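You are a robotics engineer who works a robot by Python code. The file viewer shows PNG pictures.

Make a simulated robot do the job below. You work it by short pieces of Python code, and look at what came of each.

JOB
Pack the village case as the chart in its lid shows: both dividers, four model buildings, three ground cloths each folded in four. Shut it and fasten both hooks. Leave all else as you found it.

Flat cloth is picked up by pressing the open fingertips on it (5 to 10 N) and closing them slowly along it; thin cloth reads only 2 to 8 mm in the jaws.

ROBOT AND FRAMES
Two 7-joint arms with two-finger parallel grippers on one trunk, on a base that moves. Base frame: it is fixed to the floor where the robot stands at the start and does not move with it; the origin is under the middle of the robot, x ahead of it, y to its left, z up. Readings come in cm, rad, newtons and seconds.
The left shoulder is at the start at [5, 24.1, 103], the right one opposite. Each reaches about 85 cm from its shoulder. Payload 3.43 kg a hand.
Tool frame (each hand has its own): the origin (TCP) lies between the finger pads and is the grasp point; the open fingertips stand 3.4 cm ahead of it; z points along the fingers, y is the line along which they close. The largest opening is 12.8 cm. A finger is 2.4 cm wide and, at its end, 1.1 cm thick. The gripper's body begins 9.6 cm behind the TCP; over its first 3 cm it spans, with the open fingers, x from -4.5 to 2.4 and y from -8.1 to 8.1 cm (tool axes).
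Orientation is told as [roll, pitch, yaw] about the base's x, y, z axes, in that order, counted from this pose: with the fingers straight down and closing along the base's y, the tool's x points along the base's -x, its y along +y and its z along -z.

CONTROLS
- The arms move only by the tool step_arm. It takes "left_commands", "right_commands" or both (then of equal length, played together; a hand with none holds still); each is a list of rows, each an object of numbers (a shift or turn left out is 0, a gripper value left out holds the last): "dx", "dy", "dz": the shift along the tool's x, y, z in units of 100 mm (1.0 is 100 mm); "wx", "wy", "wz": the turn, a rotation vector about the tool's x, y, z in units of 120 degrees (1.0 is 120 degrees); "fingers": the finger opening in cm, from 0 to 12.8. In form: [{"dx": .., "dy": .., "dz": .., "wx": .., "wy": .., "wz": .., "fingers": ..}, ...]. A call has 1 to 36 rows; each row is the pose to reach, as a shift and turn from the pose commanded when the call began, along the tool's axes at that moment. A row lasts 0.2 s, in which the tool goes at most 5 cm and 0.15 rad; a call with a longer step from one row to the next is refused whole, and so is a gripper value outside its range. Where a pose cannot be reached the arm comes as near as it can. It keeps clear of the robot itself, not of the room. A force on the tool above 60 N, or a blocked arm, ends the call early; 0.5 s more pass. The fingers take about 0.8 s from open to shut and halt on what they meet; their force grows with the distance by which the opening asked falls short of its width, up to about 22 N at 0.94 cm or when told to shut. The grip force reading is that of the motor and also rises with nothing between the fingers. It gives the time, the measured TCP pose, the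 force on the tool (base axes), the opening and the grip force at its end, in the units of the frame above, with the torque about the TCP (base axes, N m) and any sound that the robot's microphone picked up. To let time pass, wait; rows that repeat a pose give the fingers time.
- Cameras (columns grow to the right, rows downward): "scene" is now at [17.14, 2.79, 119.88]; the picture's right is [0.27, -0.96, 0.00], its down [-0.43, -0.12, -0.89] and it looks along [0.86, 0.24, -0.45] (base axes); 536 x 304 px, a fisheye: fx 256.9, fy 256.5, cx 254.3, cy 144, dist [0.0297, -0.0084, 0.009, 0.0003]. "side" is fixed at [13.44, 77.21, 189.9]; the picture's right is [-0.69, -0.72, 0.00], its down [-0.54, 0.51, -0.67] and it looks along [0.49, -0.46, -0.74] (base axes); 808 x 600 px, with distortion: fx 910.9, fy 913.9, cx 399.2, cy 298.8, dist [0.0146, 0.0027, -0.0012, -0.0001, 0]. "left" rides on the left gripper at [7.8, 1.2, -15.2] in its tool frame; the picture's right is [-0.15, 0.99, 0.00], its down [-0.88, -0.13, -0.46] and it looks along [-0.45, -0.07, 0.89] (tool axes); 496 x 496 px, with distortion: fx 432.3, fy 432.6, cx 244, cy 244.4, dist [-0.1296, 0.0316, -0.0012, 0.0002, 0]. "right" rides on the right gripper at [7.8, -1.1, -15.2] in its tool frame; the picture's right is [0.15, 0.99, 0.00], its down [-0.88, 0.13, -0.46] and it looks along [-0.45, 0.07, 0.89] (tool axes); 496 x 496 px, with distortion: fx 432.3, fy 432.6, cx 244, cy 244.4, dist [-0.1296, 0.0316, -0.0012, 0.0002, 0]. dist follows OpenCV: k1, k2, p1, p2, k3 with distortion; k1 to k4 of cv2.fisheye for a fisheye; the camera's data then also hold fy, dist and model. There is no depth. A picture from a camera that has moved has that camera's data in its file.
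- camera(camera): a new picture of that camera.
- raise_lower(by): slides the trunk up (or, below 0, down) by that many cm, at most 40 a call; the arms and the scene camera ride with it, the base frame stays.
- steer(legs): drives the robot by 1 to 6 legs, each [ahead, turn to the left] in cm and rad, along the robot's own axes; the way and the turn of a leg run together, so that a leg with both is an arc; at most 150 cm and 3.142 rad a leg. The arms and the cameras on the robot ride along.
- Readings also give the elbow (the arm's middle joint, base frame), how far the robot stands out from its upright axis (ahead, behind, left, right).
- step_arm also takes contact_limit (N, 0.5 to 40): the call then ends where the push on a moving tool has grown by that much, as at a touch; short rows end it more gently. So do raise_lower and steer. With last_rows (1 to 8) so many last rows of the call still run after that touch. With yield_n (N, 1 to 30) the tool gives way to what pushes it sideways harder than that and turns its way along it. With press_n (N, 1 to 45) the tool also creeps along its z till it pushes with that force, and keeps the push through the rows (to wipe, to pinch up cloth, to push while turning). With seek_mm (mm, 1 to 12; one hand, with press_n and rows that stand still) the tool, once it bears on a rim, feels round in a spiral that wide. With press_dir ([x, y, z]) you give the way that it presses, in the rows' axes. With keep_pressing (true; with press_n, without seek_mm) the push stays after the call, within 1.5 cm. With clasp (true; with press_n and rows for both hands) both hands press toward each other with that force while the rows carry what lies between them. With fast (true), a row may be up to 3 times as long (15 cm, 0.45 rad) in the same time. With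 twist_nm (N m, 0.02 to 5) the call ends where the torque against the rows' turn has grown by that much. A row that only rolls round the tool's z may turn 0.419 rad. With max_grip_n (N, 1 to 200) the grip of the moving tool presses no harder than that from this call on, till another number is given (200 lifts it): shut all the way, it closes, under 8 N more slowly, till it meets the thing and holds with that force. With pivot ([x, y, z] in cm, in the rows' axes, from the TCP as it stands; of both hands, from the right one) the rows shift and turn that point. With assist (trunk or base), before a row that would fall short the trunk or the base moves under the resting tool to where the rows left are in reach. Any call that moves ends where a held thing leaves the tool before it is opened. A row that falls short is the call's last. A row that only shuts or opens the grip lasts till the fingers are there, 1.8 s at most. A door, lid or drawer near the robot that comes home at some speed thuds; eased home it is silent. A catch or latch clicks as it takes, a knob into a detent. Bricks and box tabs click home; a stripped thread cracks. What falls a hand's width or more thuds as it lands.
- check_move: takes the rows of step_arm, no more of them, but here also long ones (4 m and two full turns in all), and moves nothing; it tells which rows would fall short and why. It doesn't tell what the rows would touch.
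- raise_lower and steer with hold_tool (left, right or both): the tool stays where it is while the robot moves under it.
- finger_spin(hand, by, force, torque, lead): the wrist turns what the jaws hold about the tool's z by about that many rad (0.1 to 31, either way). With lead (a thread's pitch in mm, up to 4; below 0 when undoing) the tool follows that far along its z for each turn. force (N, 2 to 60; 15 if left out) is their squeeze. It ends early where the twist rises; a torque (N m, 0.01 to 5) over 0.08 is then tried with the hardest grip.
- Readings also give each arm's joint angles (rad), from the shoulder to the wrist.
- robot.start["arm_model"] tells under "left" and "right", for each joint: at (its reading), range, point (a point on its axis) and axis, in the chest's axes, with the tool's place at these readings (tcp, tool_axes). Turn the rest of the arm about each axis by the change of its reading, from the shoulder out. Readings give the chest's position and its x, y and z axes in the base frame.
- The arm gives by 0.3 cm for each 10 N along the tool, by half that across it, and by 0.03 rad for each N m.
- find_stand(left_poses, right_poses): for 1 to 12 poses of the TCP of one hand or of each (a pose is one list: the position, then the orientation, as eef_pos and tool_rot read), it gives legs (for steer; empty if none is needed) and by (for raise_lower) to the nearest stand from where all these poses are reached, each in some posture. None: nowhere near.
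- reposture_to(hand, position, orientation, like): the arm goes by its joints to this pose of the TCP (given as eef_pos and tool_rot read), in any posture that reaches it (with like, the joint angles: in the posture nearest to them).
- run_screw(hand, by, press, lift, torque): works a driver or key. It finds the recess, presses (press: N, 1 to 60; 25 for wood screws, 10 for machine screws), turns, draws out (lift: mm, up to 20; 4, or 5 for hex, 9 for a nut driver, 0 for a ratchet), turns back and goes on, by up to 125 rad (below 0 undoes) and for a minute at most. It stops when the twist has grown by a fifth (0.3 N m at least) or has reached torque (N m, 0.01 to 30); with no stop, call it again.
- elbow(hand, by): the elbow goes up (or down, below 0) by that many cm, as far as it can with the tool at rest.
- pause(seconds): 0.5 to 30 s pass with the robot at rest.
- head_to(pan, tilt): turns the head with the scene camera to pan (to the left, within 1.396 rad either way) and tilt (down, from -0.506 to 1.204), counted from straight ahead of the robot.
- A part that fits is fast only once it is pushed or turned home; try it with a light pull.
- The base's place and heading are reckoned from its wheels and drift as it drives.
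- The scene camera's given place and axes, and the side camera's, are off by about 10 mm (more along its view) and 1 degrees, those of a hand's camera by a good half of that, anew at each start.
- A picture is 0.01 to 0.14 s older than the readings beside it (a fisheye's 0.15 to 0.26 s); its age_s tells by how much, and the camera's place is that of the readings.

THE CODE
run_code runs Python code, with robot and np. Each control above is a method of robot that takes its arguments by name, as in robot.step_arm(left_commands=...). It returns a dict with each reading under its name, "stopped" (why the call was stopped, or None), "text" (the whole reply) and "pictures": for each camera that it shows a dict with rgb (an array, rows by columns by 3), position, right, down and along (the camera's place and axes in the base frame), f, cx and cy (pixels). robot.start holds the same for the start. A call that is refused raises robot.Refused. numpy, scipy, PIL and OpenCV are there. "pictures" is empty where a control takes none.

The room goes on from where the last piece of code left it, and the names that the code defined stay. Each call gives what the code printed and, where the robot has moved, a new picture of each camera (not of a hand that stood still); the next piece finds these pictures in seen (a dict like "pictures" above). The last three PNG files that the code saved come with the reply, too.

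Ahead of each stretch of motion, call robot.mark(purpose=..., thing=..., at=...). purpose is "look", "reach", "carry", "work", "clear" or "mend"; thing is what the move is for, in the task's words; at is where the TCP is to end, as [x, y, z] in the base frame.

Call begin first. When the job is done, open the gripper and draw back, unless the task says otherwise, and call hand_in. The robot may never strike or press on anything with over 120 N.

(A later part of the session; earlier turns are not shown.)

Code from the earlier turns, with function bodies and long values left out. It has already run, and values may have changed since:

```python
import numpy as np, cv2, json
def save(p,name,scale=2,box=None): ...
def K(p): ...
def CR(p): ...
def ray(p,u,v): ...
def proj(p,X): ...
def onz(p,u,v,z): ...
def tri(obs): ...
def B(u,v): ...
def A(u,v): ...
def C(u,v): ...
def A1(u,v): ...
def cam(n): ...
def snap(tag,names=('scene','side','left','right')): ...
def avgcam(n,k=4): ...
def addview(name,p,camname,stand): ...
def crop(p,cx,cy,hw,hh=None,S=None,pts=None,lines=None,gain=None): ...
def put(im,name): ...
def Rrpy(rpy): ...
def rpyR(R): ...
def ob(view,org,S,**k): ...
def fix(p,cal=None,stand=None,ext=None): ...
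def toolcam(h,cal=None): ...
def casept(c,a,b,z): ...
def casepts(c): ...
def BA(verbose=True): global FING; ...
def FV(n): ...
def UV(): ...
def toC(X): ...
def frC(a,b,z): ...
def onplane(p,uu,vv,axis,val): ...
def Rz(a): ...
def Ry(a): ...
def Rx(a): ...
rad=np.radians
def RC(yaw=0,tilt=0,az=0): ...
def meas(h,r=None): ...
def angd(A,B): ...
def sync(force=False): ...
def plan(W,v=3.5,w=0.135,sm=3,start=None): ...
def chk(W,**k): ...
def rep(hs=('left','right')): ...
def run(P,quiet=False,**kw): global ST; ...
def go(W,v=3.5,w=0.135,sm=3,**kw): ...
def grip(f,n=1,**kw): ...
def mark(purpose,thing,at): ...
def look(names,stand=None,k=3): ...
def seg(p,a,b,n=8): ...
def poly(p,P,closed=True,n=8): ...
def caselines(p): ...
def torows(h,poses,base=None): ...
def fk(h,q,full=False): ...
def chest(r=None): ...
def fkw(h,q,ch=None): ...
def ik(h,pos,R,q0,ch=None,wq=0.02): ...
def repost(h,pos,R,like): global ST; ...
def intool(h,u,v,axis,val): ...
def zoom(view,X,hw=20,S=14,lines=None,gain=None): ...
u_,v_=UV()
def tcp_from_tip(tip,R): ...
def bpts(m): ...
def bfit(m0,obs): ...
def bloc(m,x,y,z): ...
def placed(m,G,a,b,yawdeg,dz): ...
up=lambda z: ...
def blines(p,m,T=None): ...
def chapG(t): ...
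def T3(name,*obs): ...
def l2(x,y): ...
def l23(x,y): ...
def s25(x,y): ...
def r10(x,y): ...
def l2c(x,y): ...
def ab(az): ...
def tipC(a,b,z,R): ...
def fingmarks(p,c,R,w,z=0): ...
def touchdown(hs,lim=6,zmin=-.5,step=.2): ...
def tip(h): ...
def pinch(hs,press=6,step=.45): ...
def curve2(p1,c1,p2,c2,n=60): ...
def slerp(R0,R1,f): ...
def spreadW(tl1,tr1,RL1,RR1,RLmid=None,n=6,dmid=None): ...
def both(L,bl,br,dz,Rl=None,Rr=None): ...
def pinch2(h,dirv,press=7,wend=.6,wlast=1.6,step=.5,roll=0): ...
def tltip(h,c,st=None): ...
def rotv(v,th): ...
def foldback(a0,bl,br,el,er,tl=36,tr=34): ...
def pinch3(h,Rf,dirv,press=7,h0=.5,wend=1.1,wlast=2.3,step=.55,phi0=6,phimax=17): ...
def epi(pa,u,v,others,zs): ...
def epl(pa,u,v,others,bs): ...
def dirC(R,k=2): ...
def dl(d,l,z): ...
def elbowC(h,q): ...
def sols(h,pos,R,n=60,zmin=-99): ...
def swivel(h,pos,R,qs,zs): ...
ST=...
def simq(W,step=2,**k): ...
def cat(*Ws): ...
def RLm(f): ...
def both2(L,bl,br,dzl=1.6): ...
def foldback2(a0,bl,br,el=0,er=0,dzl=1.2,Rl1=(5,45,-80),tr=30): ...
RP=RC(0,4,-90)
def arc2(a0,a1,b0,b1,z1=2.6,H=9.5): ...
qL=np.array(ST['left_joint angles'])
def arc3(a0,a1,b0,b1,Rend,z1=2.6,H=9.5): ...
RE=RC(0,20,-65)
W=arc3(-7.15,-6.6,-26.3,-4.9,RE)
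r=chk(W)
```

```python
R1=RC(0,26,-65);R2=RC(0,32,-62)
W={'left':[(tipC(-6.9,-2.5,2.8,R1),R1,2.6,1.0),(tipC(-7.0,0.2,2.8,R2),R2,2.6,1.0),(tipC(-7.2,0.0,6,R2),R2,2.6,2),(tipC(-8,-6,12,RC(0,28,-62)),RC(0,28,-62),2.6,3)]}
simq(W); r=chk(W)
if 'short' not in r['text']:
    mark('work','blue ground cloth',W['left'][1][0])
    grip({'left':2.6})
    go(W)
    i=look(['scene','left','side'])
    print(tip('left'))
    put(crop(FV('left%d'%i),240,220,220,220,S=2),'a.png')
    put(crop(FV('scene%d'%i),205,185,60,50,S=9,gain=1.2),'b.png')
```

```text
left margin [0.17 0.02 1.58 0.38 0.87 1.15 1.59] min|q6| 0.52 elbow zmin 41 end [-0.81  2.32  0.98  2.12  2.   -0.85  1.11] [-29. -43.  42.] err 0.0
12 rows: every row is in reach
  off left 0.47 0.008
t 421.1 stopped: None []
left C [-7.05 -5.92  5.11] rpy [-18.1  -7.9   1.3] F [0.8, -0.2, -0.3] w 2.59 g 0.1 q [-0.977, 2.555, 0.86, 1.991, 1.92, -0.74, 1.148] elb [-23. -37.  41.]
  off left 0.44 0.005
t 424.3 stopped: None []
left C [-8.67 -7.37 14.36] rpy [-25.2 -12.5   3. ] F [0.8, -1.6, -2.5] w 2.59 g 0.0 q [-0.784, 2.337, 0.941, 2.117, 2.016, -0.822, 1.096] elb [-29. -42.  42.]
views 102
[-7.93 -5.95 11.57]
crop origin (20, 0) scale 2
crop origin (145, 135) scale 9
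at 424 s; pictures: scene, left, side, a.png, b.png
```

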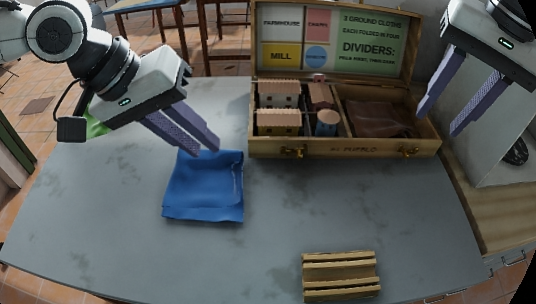

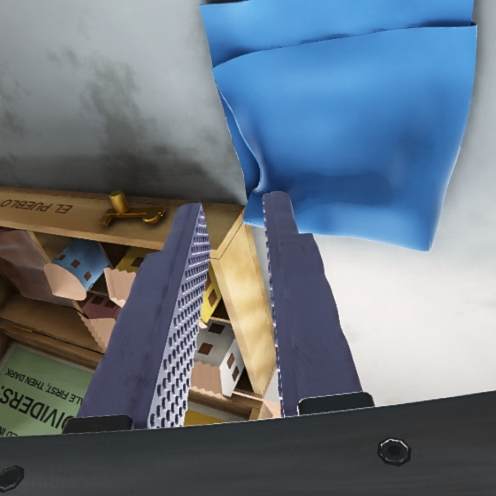

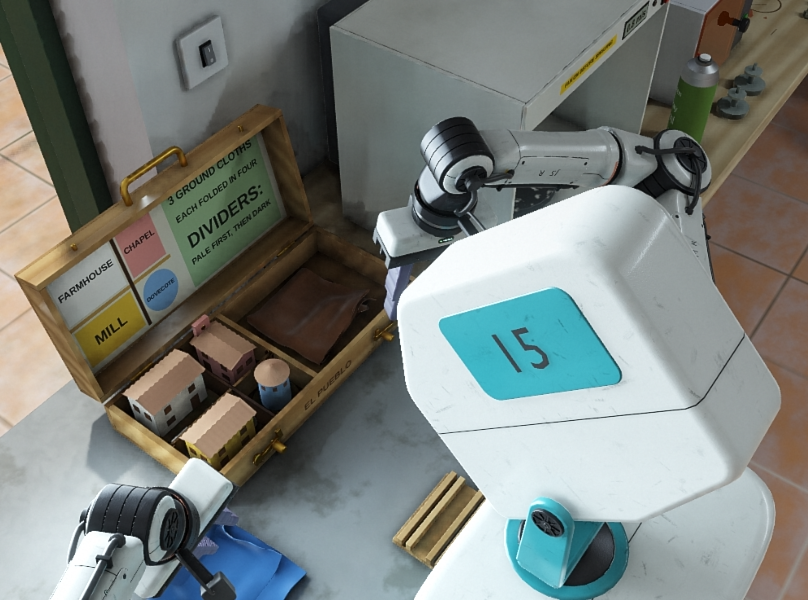

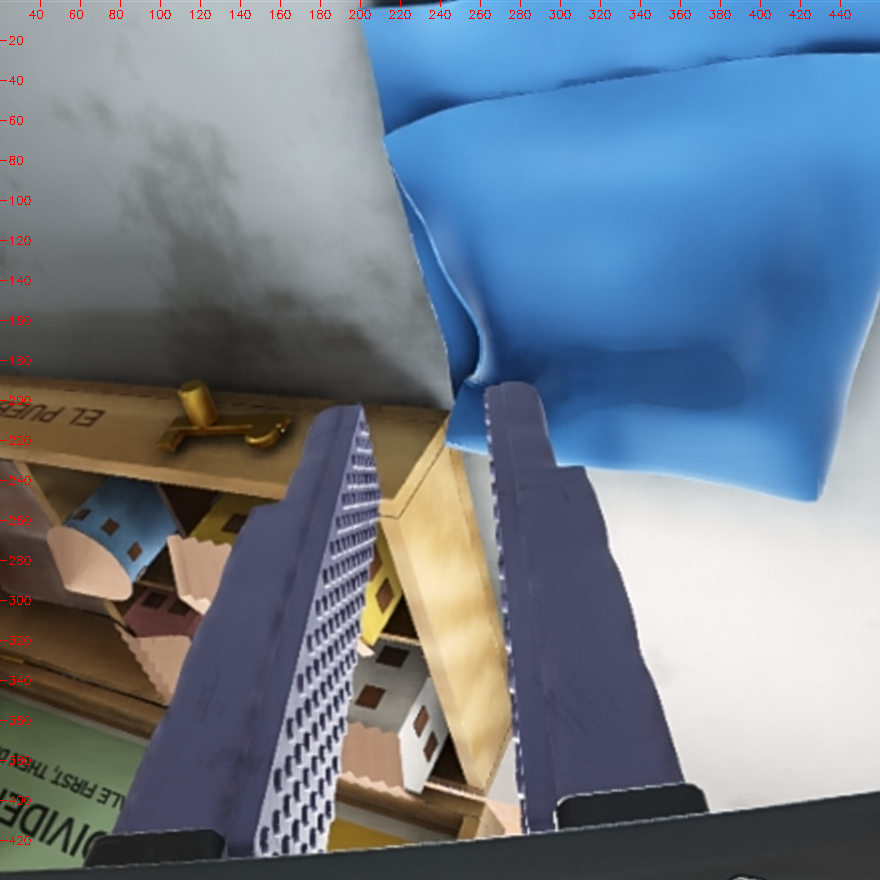

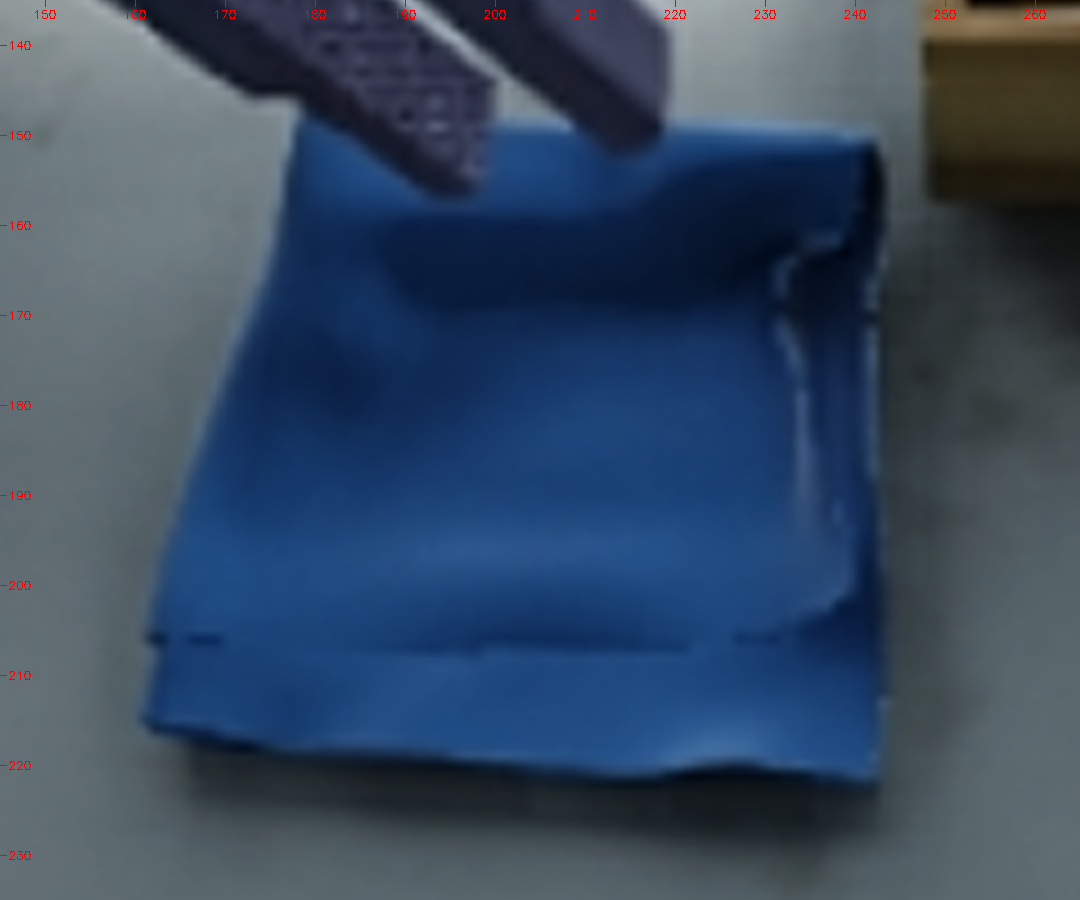

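```python
T3('far-left',('scene102',178,149),('left102',429,249))
T3('near-left top',('scene102',161.5,206),('left102',476,27))
T3('NR top',('scene102',239,201),('left102',213,68))
S0=FV('scene102');L0=FV('left102')
for uv in [(161,215),(242,222),(242,152),(168,182)]: print(uv,np.round(onplane(S0,*uv,2,0.8),1),np.round(onplane(S0,*uv,2,1.6),1))
for uv in [(476,27),(468,90),(455,150),(440,200),(429,249)]: print(uv,np.round(onplane(L0,*uv,2,0.8),1),np.round(onplane(L0,*uv,2,1.6),1))
# left: flip the shoulder on the way to the green cloth
RG=RC(-180,27,68)
qn=np.array(ST['left_joint angles'])
for tp,R in [((-4,-36,18),RC(-60,15,0)),((0,-36,20),RC(-90,10,0)),((8,-33,18),RC(-150,15,50)),((13,-29,12),RG)]:
    for seed in [[1.9,0.8,-1.8,1.7,1.4,-1.5,0],[1.9,0.8,-1.8,1.7,1.4,-1.5,-2]]:
        q1,e=ik('left',tipC(*tp,R),R,np.array(seed))
        print(tp,np.round(q1,2),round(e,2),np.round(elbowC('left',q1)))
    T=[]
    for f in np.linspace(0,1,9):
        q=qn*(1-f)+q1*f; P_,R_,J=fkw('left',q); T.append(np.round(toC(P_+3.4*R_[:,2])).astype(int).tolist())
    print('    ',T)
```

```text
far-left [ -1.2 -14.1   3.8] [0.15 0.15]
near-left top [-13.  -15.3   1.2] [0.09 0.09]
NR top [-11.7  -1.2   1.9] [0.05 0.05]
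(161, 215) [-14.8 -15.2   0.8] [-15.2 -14.9   1.6]
(242, 222) [-15.3  -0.5   0.8] [-15.7  -0.5   1.6]
(242, 152) [ 0.8 -1.4  0.8] [ 0.1 -1.3  1.6]
(168, 182) [ -7.4 -15.5   0.8] [ -8.  -15.2   1.6]
(476, 27) [-12.8 -15.3   0.8] [-13.1 -15.3   1.6]
(468, 90) [ -9.6 -15.2   0.8] [-10.  -15.2   1.6]
(455, 150) [ -6.  -14.9   0.8] [ -6.5 -14.9   1.6]
(440, 200) [ -2.5 -14.4   0.8] [ -3.  -14.4   1.6]
(429, 249) [  1.7 -14.    0.8] [  1.  -14.1   1.6]
(-4, -36, 18) [ 2.08  1.24 -1.64  1.78  1.68 -1.72 -0.5 ] 0.0 [-35. -50.  33.]
(-4, -36, 18) [ 2.11  1.24 -1.68  1.78  1.69 -1.71 -0.5 ] 0.0 [-35. -50.  33.]
     [[-8, -6, 11], [-3, -20, 15], [-3, -31, 18], [-5, -38, 18], [-7, -40, 16], [-7, -39, 14], [-6, -37, 14], [-5, -35, 15], [-4, -36, 18]]
(0, -36, 20) [ 2.05  1.04 -1.63  1.47  1.7  -1.79 -1.13] 0.0 [-30. -47.  35.]
(0, -36, 20) [ 2.1   1.04 -1.7   1.47  1.73 -1.77 -1.13] 0.0 [-31. -47.  35.]
     [[-8, -6, 11], [-2, -21, 16], [-2, -33, 19], [-4, -40, 18], [-5, -42, 15], [-4, -40, 13], [-2, -37, 12], [-1, -35, 15], [0, -36, 20]]
(8, -33, 18) [ 1.99  0.71 -1.74  1.19  1.57 -1.73 -2.18] 0.0 [-23. -40.  37.]
(8, -33, 18) [ 1.99  0.71 -1.74  1.19  1.57 -1.73 -2.18] 0.0 [-23. -40.  37.]
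     [[-8, -6, 11], [-1, -22, 16], [-1, -36, 18], [-2, -43, 15], [-1, -43, 9], [1, -39, 6], [3, -33, 6], [6, -31, 9], [8, -33, 18]]
(13, -29, 12) [ 1.89  0.42 -1.9   1.02  1.46 -1.64 -2.6 ] 0.0 [-18. -32.  35.]
(13, -29, 12) [ 1.87  0.43 -1.86  1.02  1.42 -1.66 -2.6 ] 0.0 [-18. -32.  35.]
     [[-8, -6, 11], [0, -24, 15], [0, -38, 15], [-1, -44, 9], [-1, -42, 1], [2, -35, -4], [5, -28, -4], [9, -26, 0], [13, -29, 12]]
at 424 s; pictures: none, as the robot has not moved
```

```python
Rl_=RC(-90,10,0)
mark('reach','green ground cloth',tipC(0,-36,20,Rl_))
repost('left',tipC(0,-36,20,Rl_),Rl_,[2.05,1.04,-1.63,1.47,1.7,-1.79,-1.13])
RQ=RC(0,3,-90)
W={'right':[(tipC(-8,5,16,RC(-10,5,-20)),RC(-10,5,-20),4.8),(tipC(-7.2,-11,10,RQ),RQ,4.8),(tipC(-7.2,-13.1,6,RQ),RQ,4.8)]}
W2={'right':W['right']+[(tipC(-7.2,-13.1,0.3,RQ),RQ,4.8)]}
simq(W2); r=chk(W2)
if 'short' not in r['text']:
    mark('reach','blue ground cloth',tipC(-7.2,-13.1,0.3,RQ))
    go(W)
    i=look(['scene','right','side','left'])
    print(tip('right'))
    put(crop(FV('right%d'%i),240,200,220,200,S=2),'a.png')
```

```text
t 430.1 stopped: None []
left C [ -0.62 -36.03  23.13] rpy [  9.9  -0.1 -90.1] F [0.0, 0.1, -1.9] w 2.59 g 0.1 q [2.059, 1.042, -1.641, 1.466, 1.709, -1.791, -1.129] elb [-30. -47.  35.]
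right margin [0.99 0.02 0.99 0.52 1.28 0.18 1.12] min|q6| 1.61 elbow zmin 27 end [ 1.57 -0.38 -1.57  0.89 -1.58  1.61 -1.87] [-18.  14.  27.] err 0.28
17 rows: right hand would fall short: row 14, 15, 16, 17 (row 14: the arm would meet the robot's body; short by 3.0 cm and 0.017 rad; no clear posture reaches the last pose from here; it does with the tool turned by [0.262, 0.035, 0.0] rad about the base axes; with assist the robot looks for a place from which the rows are in reach)
at 430 s; pictures: scene, left, side
```

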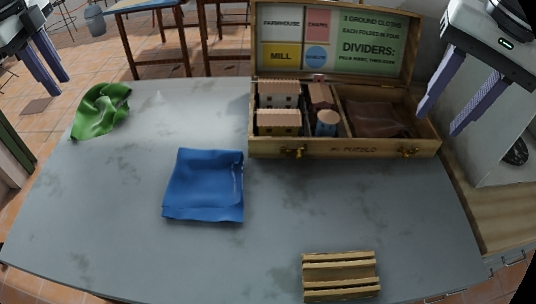

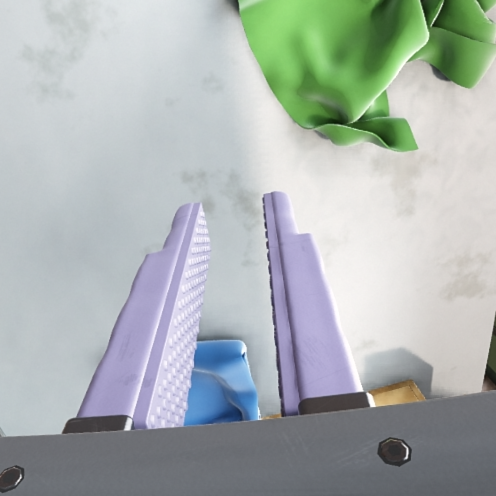

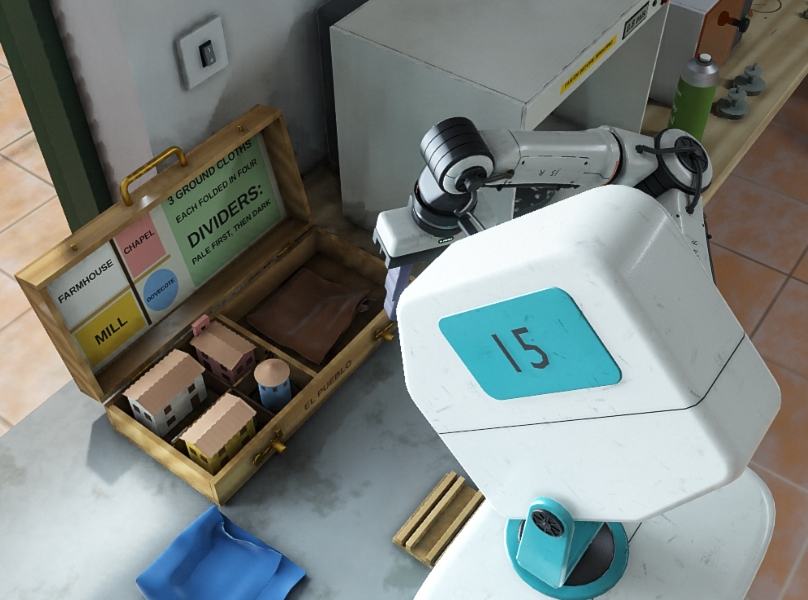

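```python
def chq(W,**k):
    P=plan(W,**k); n=len(next(iter(P.values()))); idx=sorted(set(np.linspace(0,n-1,min(n,36)).round().astype(int)))
    r=robot.check_move(**{h+'_commands':torows(h,[P[h][i] for i in idx]) for h in P}); return r['text']
def RL2(yaw,la,lb):
    # lean: la toward away, lb toward left (deg)
    return RC(yaw,np.hypot(la,lb),np.degrees(np.arctan2(lb,la)))
for la in [-12,0,12,24]:
    for lb in [0,3,6]:
        R=RL2(0,la,lb)
        W={'right':[(tipC(-8,5,16,RC(-10,5,20)),RC(-10,5,20),4.8),(tipC(-7.2,-11,8,R),R,4.8),(tipC(-7.2,-13.1,0.3,R),R,4.8)]}
        t=chq(W); print(la,lb,t[:130])
```

```text
-12 0 right hand would fall short: row 14, 15, 16, 17 (row 14: the arm would meet the robot's body; short by 1.8 cm and 0.017 rad; no cl
-12 3 right hand would fall short: row 15, 16, 17 (row 15: the arm would meet the robot's body; short by 3.2 cm and 0.0 rad; no clear po
-12 6 right hand would fall short: row 16, 17 (row 16: the arm would meet the robot's body; short by 0.4 cm and 0.0 rad; no clear postur
0 0 right hand would fall short: row 16, 17 (row 16: the arm would meet the robot's body; short by 1.2 cm and 0.0 rad; no clear postur
0 3 every row is in reach
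0 6 every row is in reach
12 0 every row is in reach
12 3 every row is in reach
12 6 every row is in reach
24 0 every row is in reach
24 3 every row is in reach
24 6 every row is in reach
at 430 s; pictures: scene, side
```

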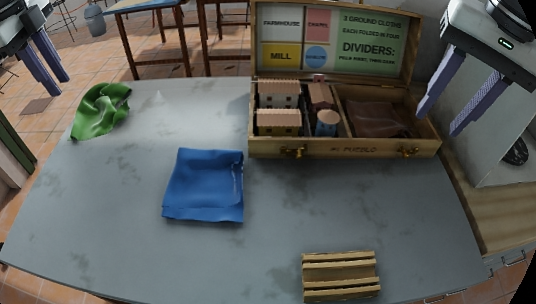

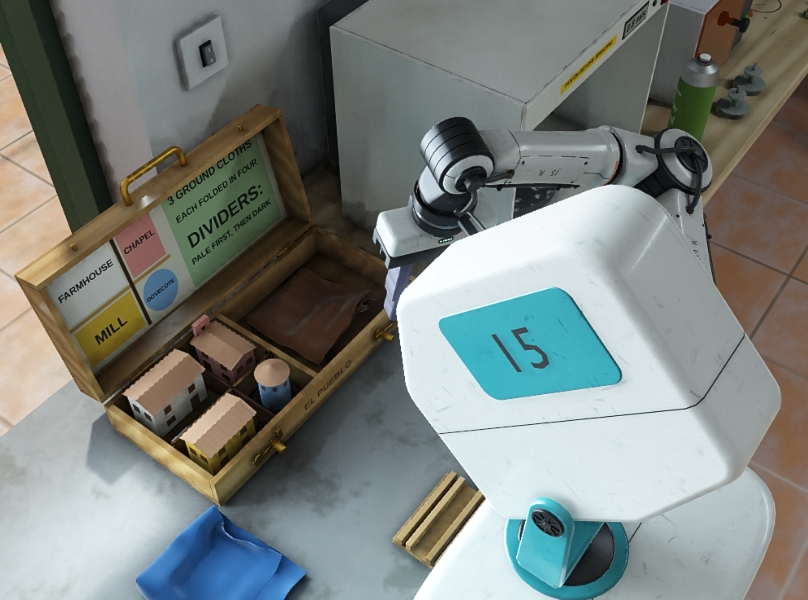

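```python
ok=None
for la,lb in [(8,-3),(12,-3),(8,-1.5),(12,-1.5),(8,0),(12,0)]:
    R=RL2(0,la,lb)
    W={'right':[(tipC(-8,5,16,RC(-10,8,10)),RC(-10,8,10),4.8),(tipC(-7.4,-11,10,R),R,4.8),(tipC(-7.4,-13.2,6,R),R,4.8)]}
    t=chq({'right':W['right']+[(tipC(-7.0,-13.4,0.0,R),R,4.8)]}); print(la,lb,t[:100])
    if 'short' not in t: ok=(la,lb); break
if ok:
    RQ=R; simq(W)
    mark('reach','blue ground cloth',tipC(-7.2,-13.1,0.3,RQ))
    go(W)
    i=look(['scene','right','side'])
    print(tip('right'))
    put(crop(FV('right%d'%i),240,200,220,200,S=2),'a.png')
```

```text
8 -3 right hand would fall short: row 14, 15, 16, 17 (row 14: the arm would meet the robot's body; short 
12 -3 right hand would fall short: row 14, 15, 16, 17 (row 14: the arm would meet the robot's body; short 
8 -1.5 right hand would fall short: row 15, 16, 17 (row 15: the arm would meet the robot's body; short by 2
12 -1.5 right hand would fall short: row 16, 17 (row 16: the arm would meet the robot's body; short by 1.2 c
8 0 every row is in reach
right margin [0.99 0.1  0.96 0.51 1.36 0.18 1.28] min|q6| 1.54 elbow zmin 32 end [ 1.76 -0.3  -1.61  1.12 -1.51  1.54 -1.73] [-18.  16.  32.] err 0.0
t 433.5 stopped: None []
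right C [ -8.08 -13.04   9.13] rpy [-0.2 -7.9 -0.1] F [1.3, -0.5, 0.2] w 4.79 g 0.1 q [1.751, -0.3, -1.597, 1.134, -1.52, 1.555, -1.716] elb [-18.  16.  32.]
views 103
[ -7.61 -13.03   5.98]
crop origin (20, 0) scale 2
at 433 s; pictures: scene, right, side, a.png
```

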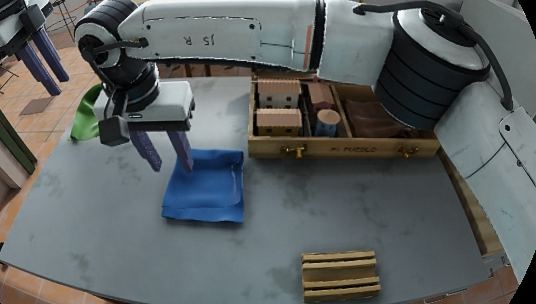

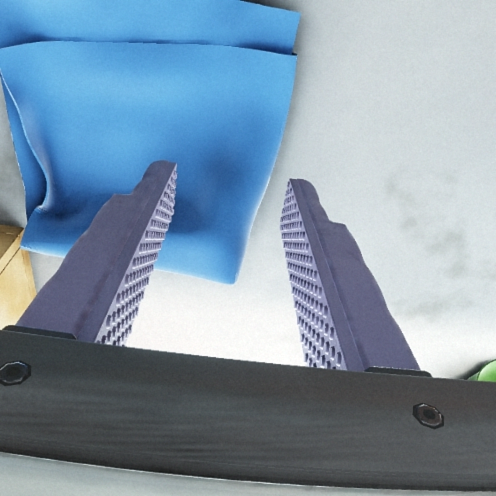

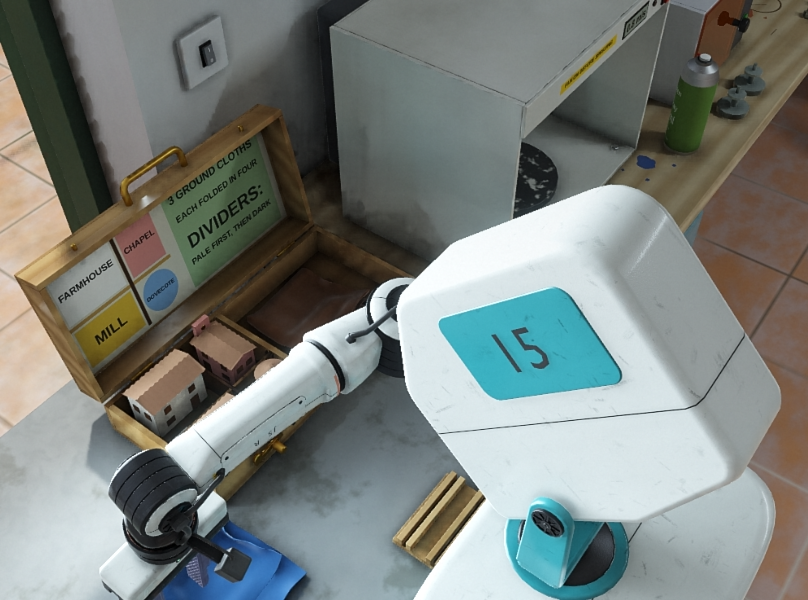

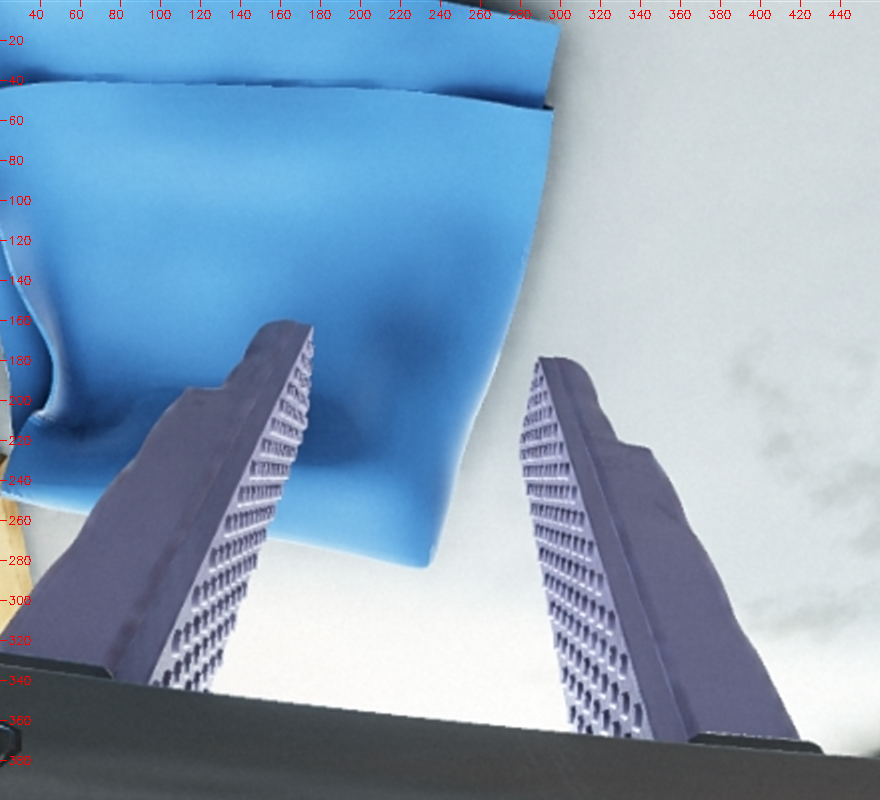

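```python
R3=FV('right103')
for uv in [(296,54),(290,100),(281,140),(270,180),(250,230),(236,282)]: print(uv,np.round(onplane(R3,*uv,2,0.8),1),np.round(onplane(R3,*uv,2,1.6),1))
bf=onplane(R3,281,140,2,1.0)[1]; bc=bf-0.4+2.4-0.15; print(bf,bc)
go({'right':[(tipC(-7.0,bc,3.0,RQ),RQ,4.8),(tipC(-7.0,bc,1.5,RQ),RQ,4.8)]},v=2)
touchdown(['right'])
i=look(['right'])
put(crop(FV('right%d'%i),240,200,160,160,S=3),'a.png')
```

```text
(296, 54) [-13.  -15.3   0.8] [-13.2 -15.3   1.6]
(290, 100) [-10.7 -15.5   0.8] [-11.  -15.4   1.6]
(281, 140) [ -8.5 -15.4   0.8] [ -8.8 -15.3   1.6]
(270, 180) [ -6.1 -15.3   0.8] [ -6.5 -15.2   1.6]
(250, 230) [ -2.6 -14.6   0.8] [ -3.1 -14.6   1.6]
(236, 282) [  1.6 -14.3   0.8] [  1.  -14.3   1.6]
-15.414232298393594 -13.564232298393595
t 434.9 stopped: None []
right C [ -7.66 -13.37   4.49] rpy [-0.1 -8.  -0.1] F [-0.4, -0.2, 1.7] w 4.79 g 0.1 q [1.646, -0.312, -1.627, 1.117, -1.611, 1.511, -1.716] elb [-17.  16.  29.]
t 437.1 stopped: stopped in row 9 (right hand): the force on the tool changed by as much as was asked; the commanded pose now lies on the row's line, as far along as the tool got []
right C [ -7.63 -13.42   3.68] rpy [-0.1 -8.  -0.1] F [2.1, 0.7, 2.6] w 4.79 g 0.1 q [1.634, -0.316, -1.639, 1.115, -1.616, 1.499, -1.714] elb [-18.  16.  28.]
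right tip [ -7.15 -13.41   0.53]
views 104
crop origin (80, 40) scale 3
at 437 s; pictures: scene, right, side, a.png
```

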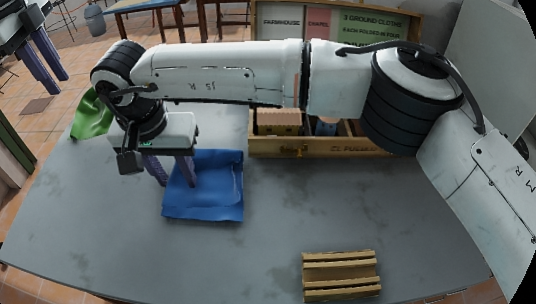

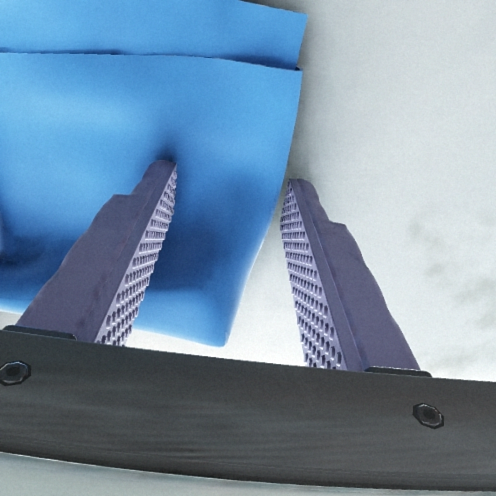

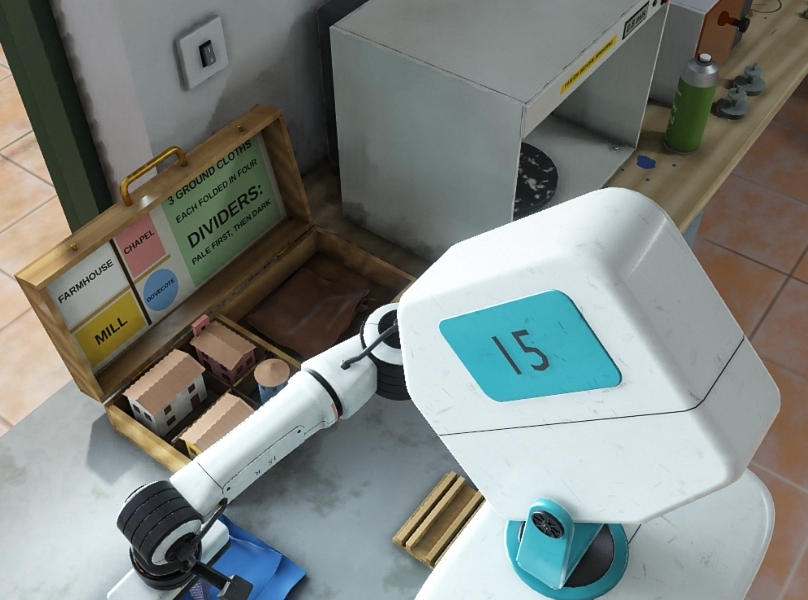

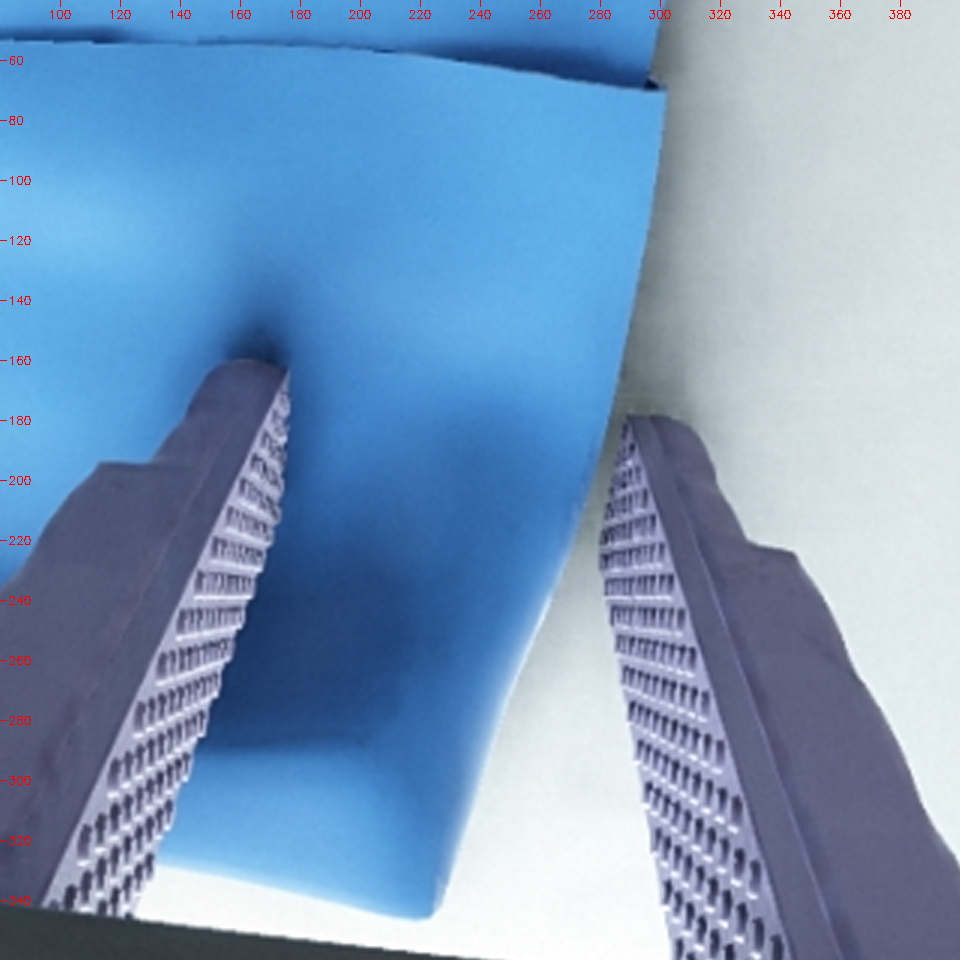

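```python
mark('work','blue ground cloth',tipC(-7.1,-11.6,0.5,RQ))
pinch2('right',v_,7,1.2,2.3)
i=look(['right']); put(crop(FV('right%d'%i),240,200,160,160,S=3),'a.png')
if ST['right_width']>0.6:
    mark('carry','blue ground cloth',tipC(10.3,28.5,3.3,RQ))
    W={'right':[(tipC(-7.2,-11.2,3,RQ),RQ,None),(tipC(-7.4,-8.5,8,RQ),RQ,None)]}
    go(W,v=1.6)
    i=look(['scene','right','side','left'])
    put(crop(FV('scene%d'%i),205,175,70,60,S=7,gain=1.2),'b.png')
    put(crop(FV('side%d'%i),220,530,110,70,S=5,gain=1.1),'c.png')
```

```text
t 439.8 stopped: None []
right C [ -7.63 -11.67   3.66] rpy [ 0.4 -7.9 -0.1] F [0.3, 3.4, 6.0] w 0.58 g 3.4 q [1.635, -0.244, -1.639, 1.21, -1.62, 1.491, -1.691] elb [-17.  18.  29.]
right tip [ -7.16 -11.7    0.51]
views 105
crop origin (80, 40) scale 3
at 440 s; pictures: scene, right, side, a.png
```

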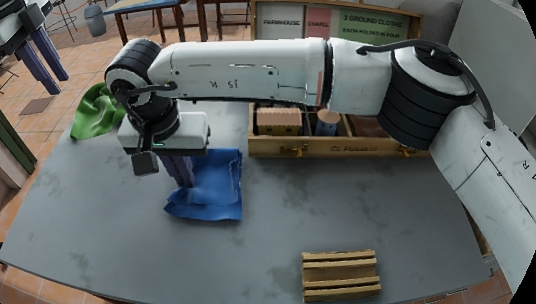

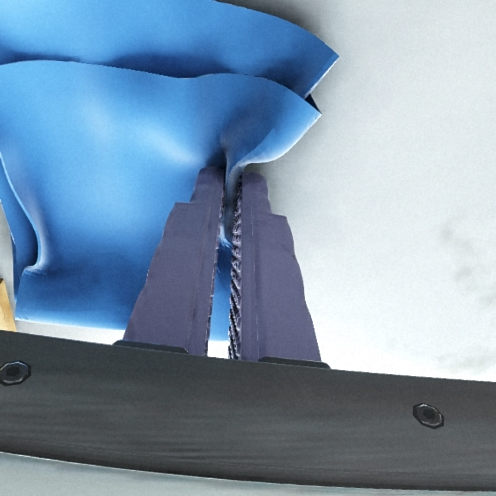

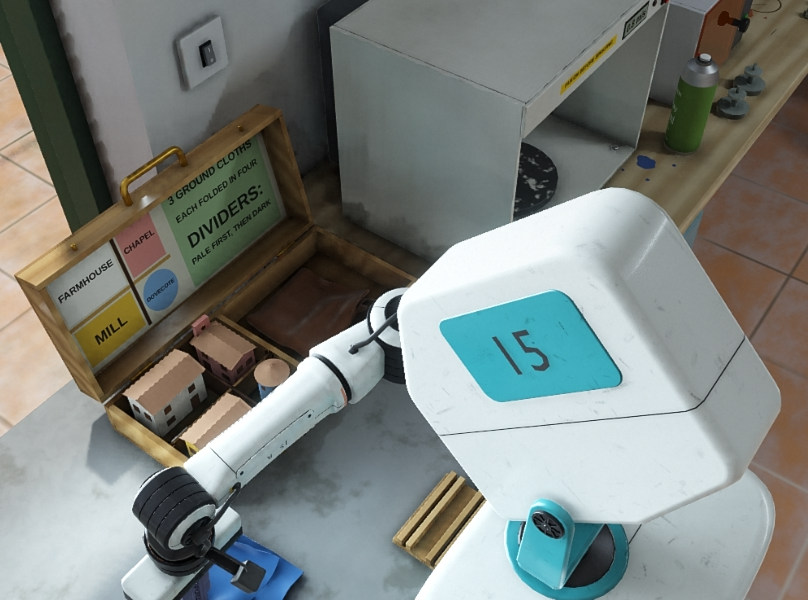

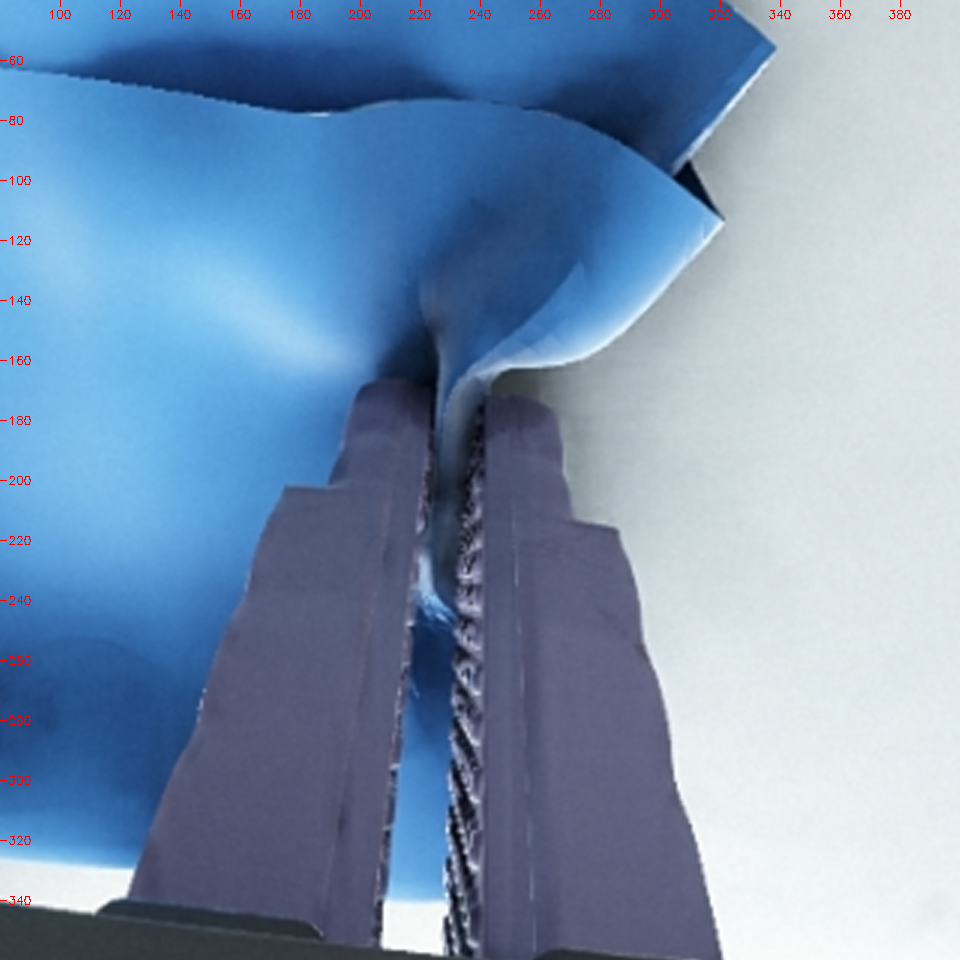

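```python
mark('carry','blue ground cloth',tipC(10.3,28.5,3.3,RQ))
W={'right':[(tipC(-7.2,-11.6,0.8,RQ),RQ,0,0.3),(tipC(-7.2,-11.2,3,RQ),RQ,0),(tipC(-7.4,-8.5,8,RQ),RQ,0)]}
go(W,v=1.6)
i=look(['scene','right','side','left'])
put(crop(FV('right%d'%i),240,200,200,160,S=2),'a.png')
put(crop(FV('scene%d'%i),205,175,70,60,S=7,gain=1.2),'b.png')
put(crop(FV('side%d'%i),220,530,110,70,S=5,gain=1.1),'c.png')
```

```text
t 441.7 stopped: None []
right C [-7.86 -8.47 10.87] rpy [-0.4 -8.   0. ] F [0.7, -0.1, 0.1] w 0.36 g 21.5 q [1.758, -0.145, -1.541, 1.314, -1.531, 1.609, -1.689] elb [-16.  21.  32.]
views 106
crop origin (40, 40) scale 2
crop origin (135, 115) scale 7
crop origin (110, 460) scale 5
at 442 s; pictures: scene, right, side, a.png, b.png, c.png
```

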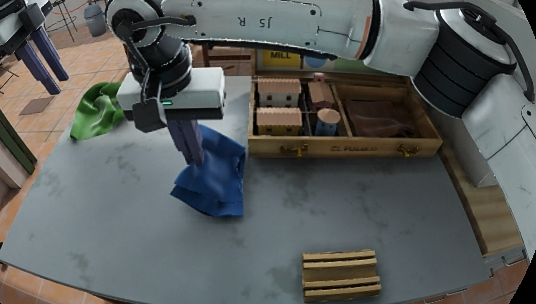

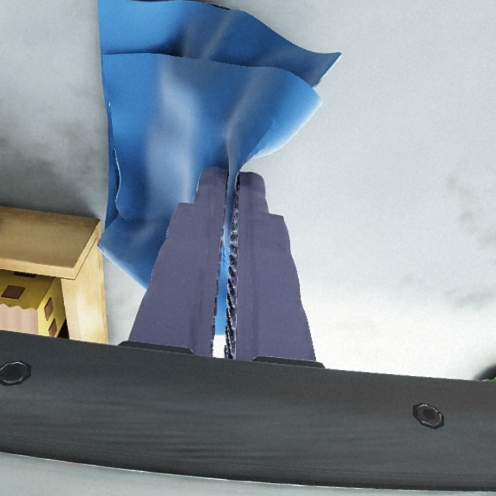

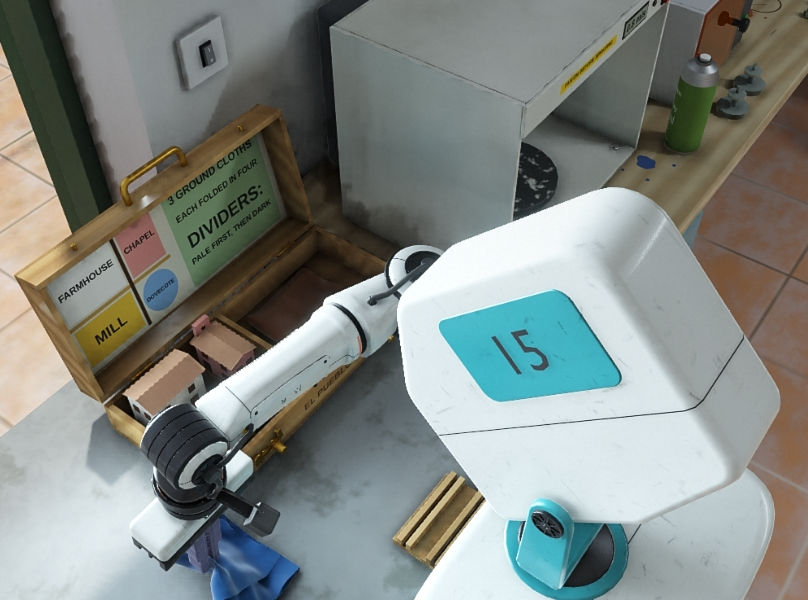

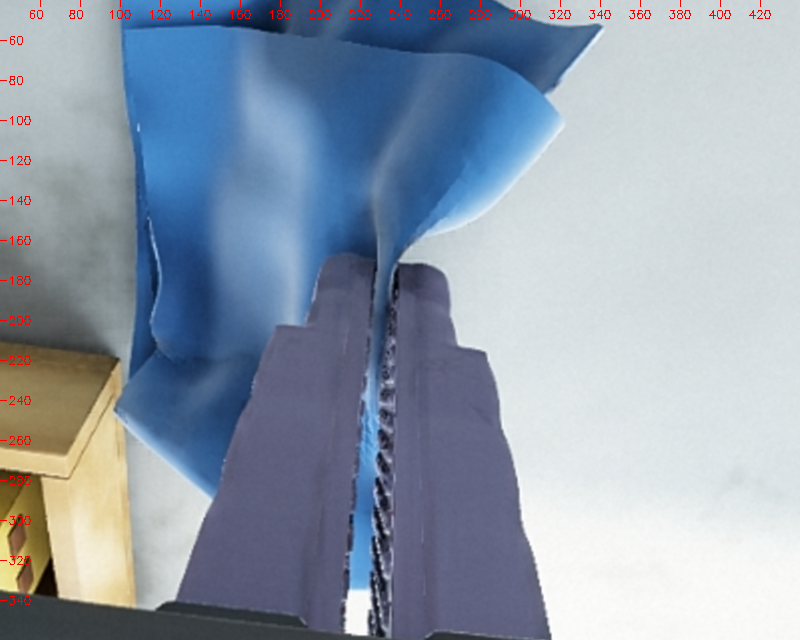

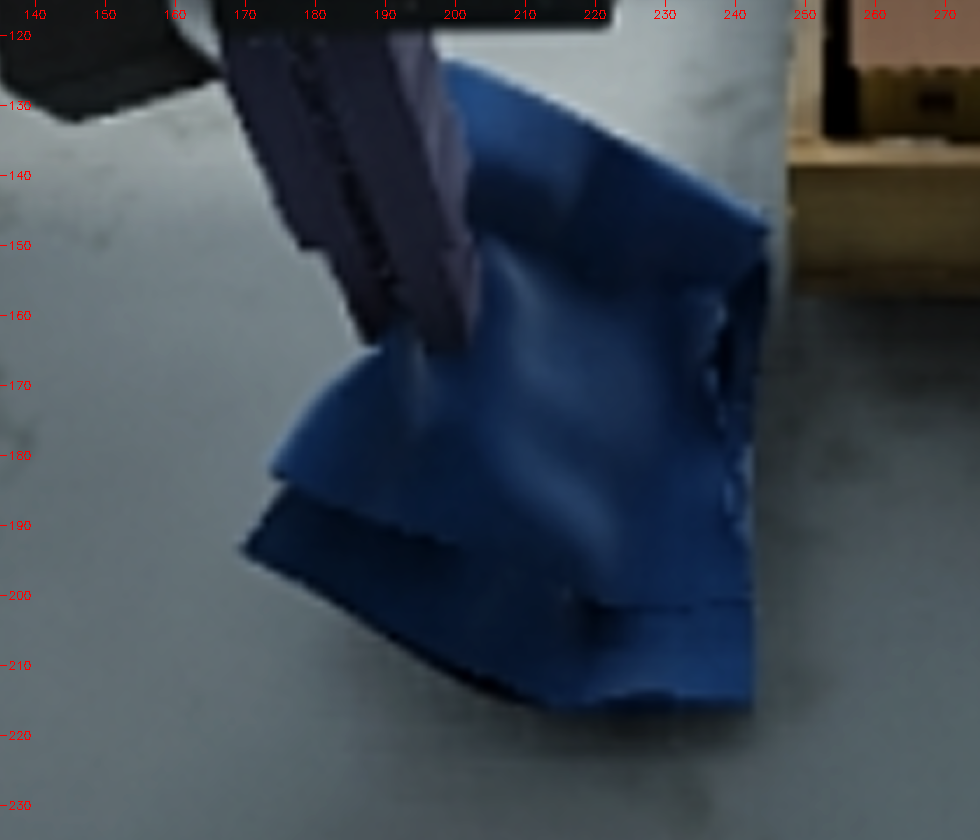

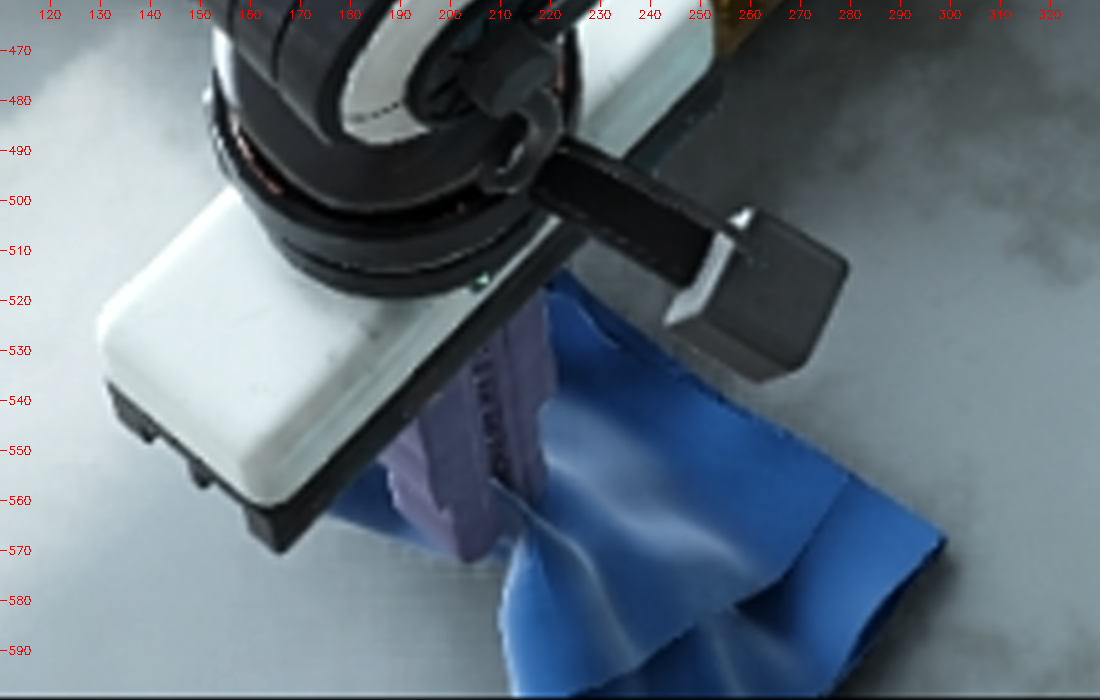

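```python
T3('inner',('scene106',170,193),('right106',341,53)); T3('outer',('scene106',174,182),('right106',322,102))
W={'right':[(tipC(-8,-4.5,12.5,RQ),RQ,0),(tipC(-9.5,0,17,RQ),RQ,0)]}
r=chk(W)
if 'short' not in r['text']:
    go(W,v=1.8)
    i=look(['scene','right','side','left'])
    put(crop(FV('right%d'%i),240,200,200,200,S=2),'a.png')
    put(crop(FV('scene%d'%i),245,150,70,70,S=6,gain=1.2),'b.png')
    put(crop(FV('side%d'%i),250,510,110,90,S=5,gain=1.1),'c.png')
```

```text
inner [-13.9 -11.9   6.9] [0.04 0.04]
outer [-12.  -11.5   7.3] [0.04 0.04]
6 rows: every row is in reach
t 443.9 stopped: None []
right C [-9.88  0.02 19.9 ] rpy [-0.4 -8.   0. ] F [-0.5, 0.8, -0.2] w 0.36 g 22.1 q [1.89, 0.115, -1.403, 1.569, -1.391, 1.763, -1.665] elb [-17.  29.  37.]
views 107
crop origin (40, 0) scale 2
crop origin (175, 80) scale 6
crop origin (140, 420) scale 5
at 444 s; pictures: scene, right, side, a.png, b.png, c.png
```

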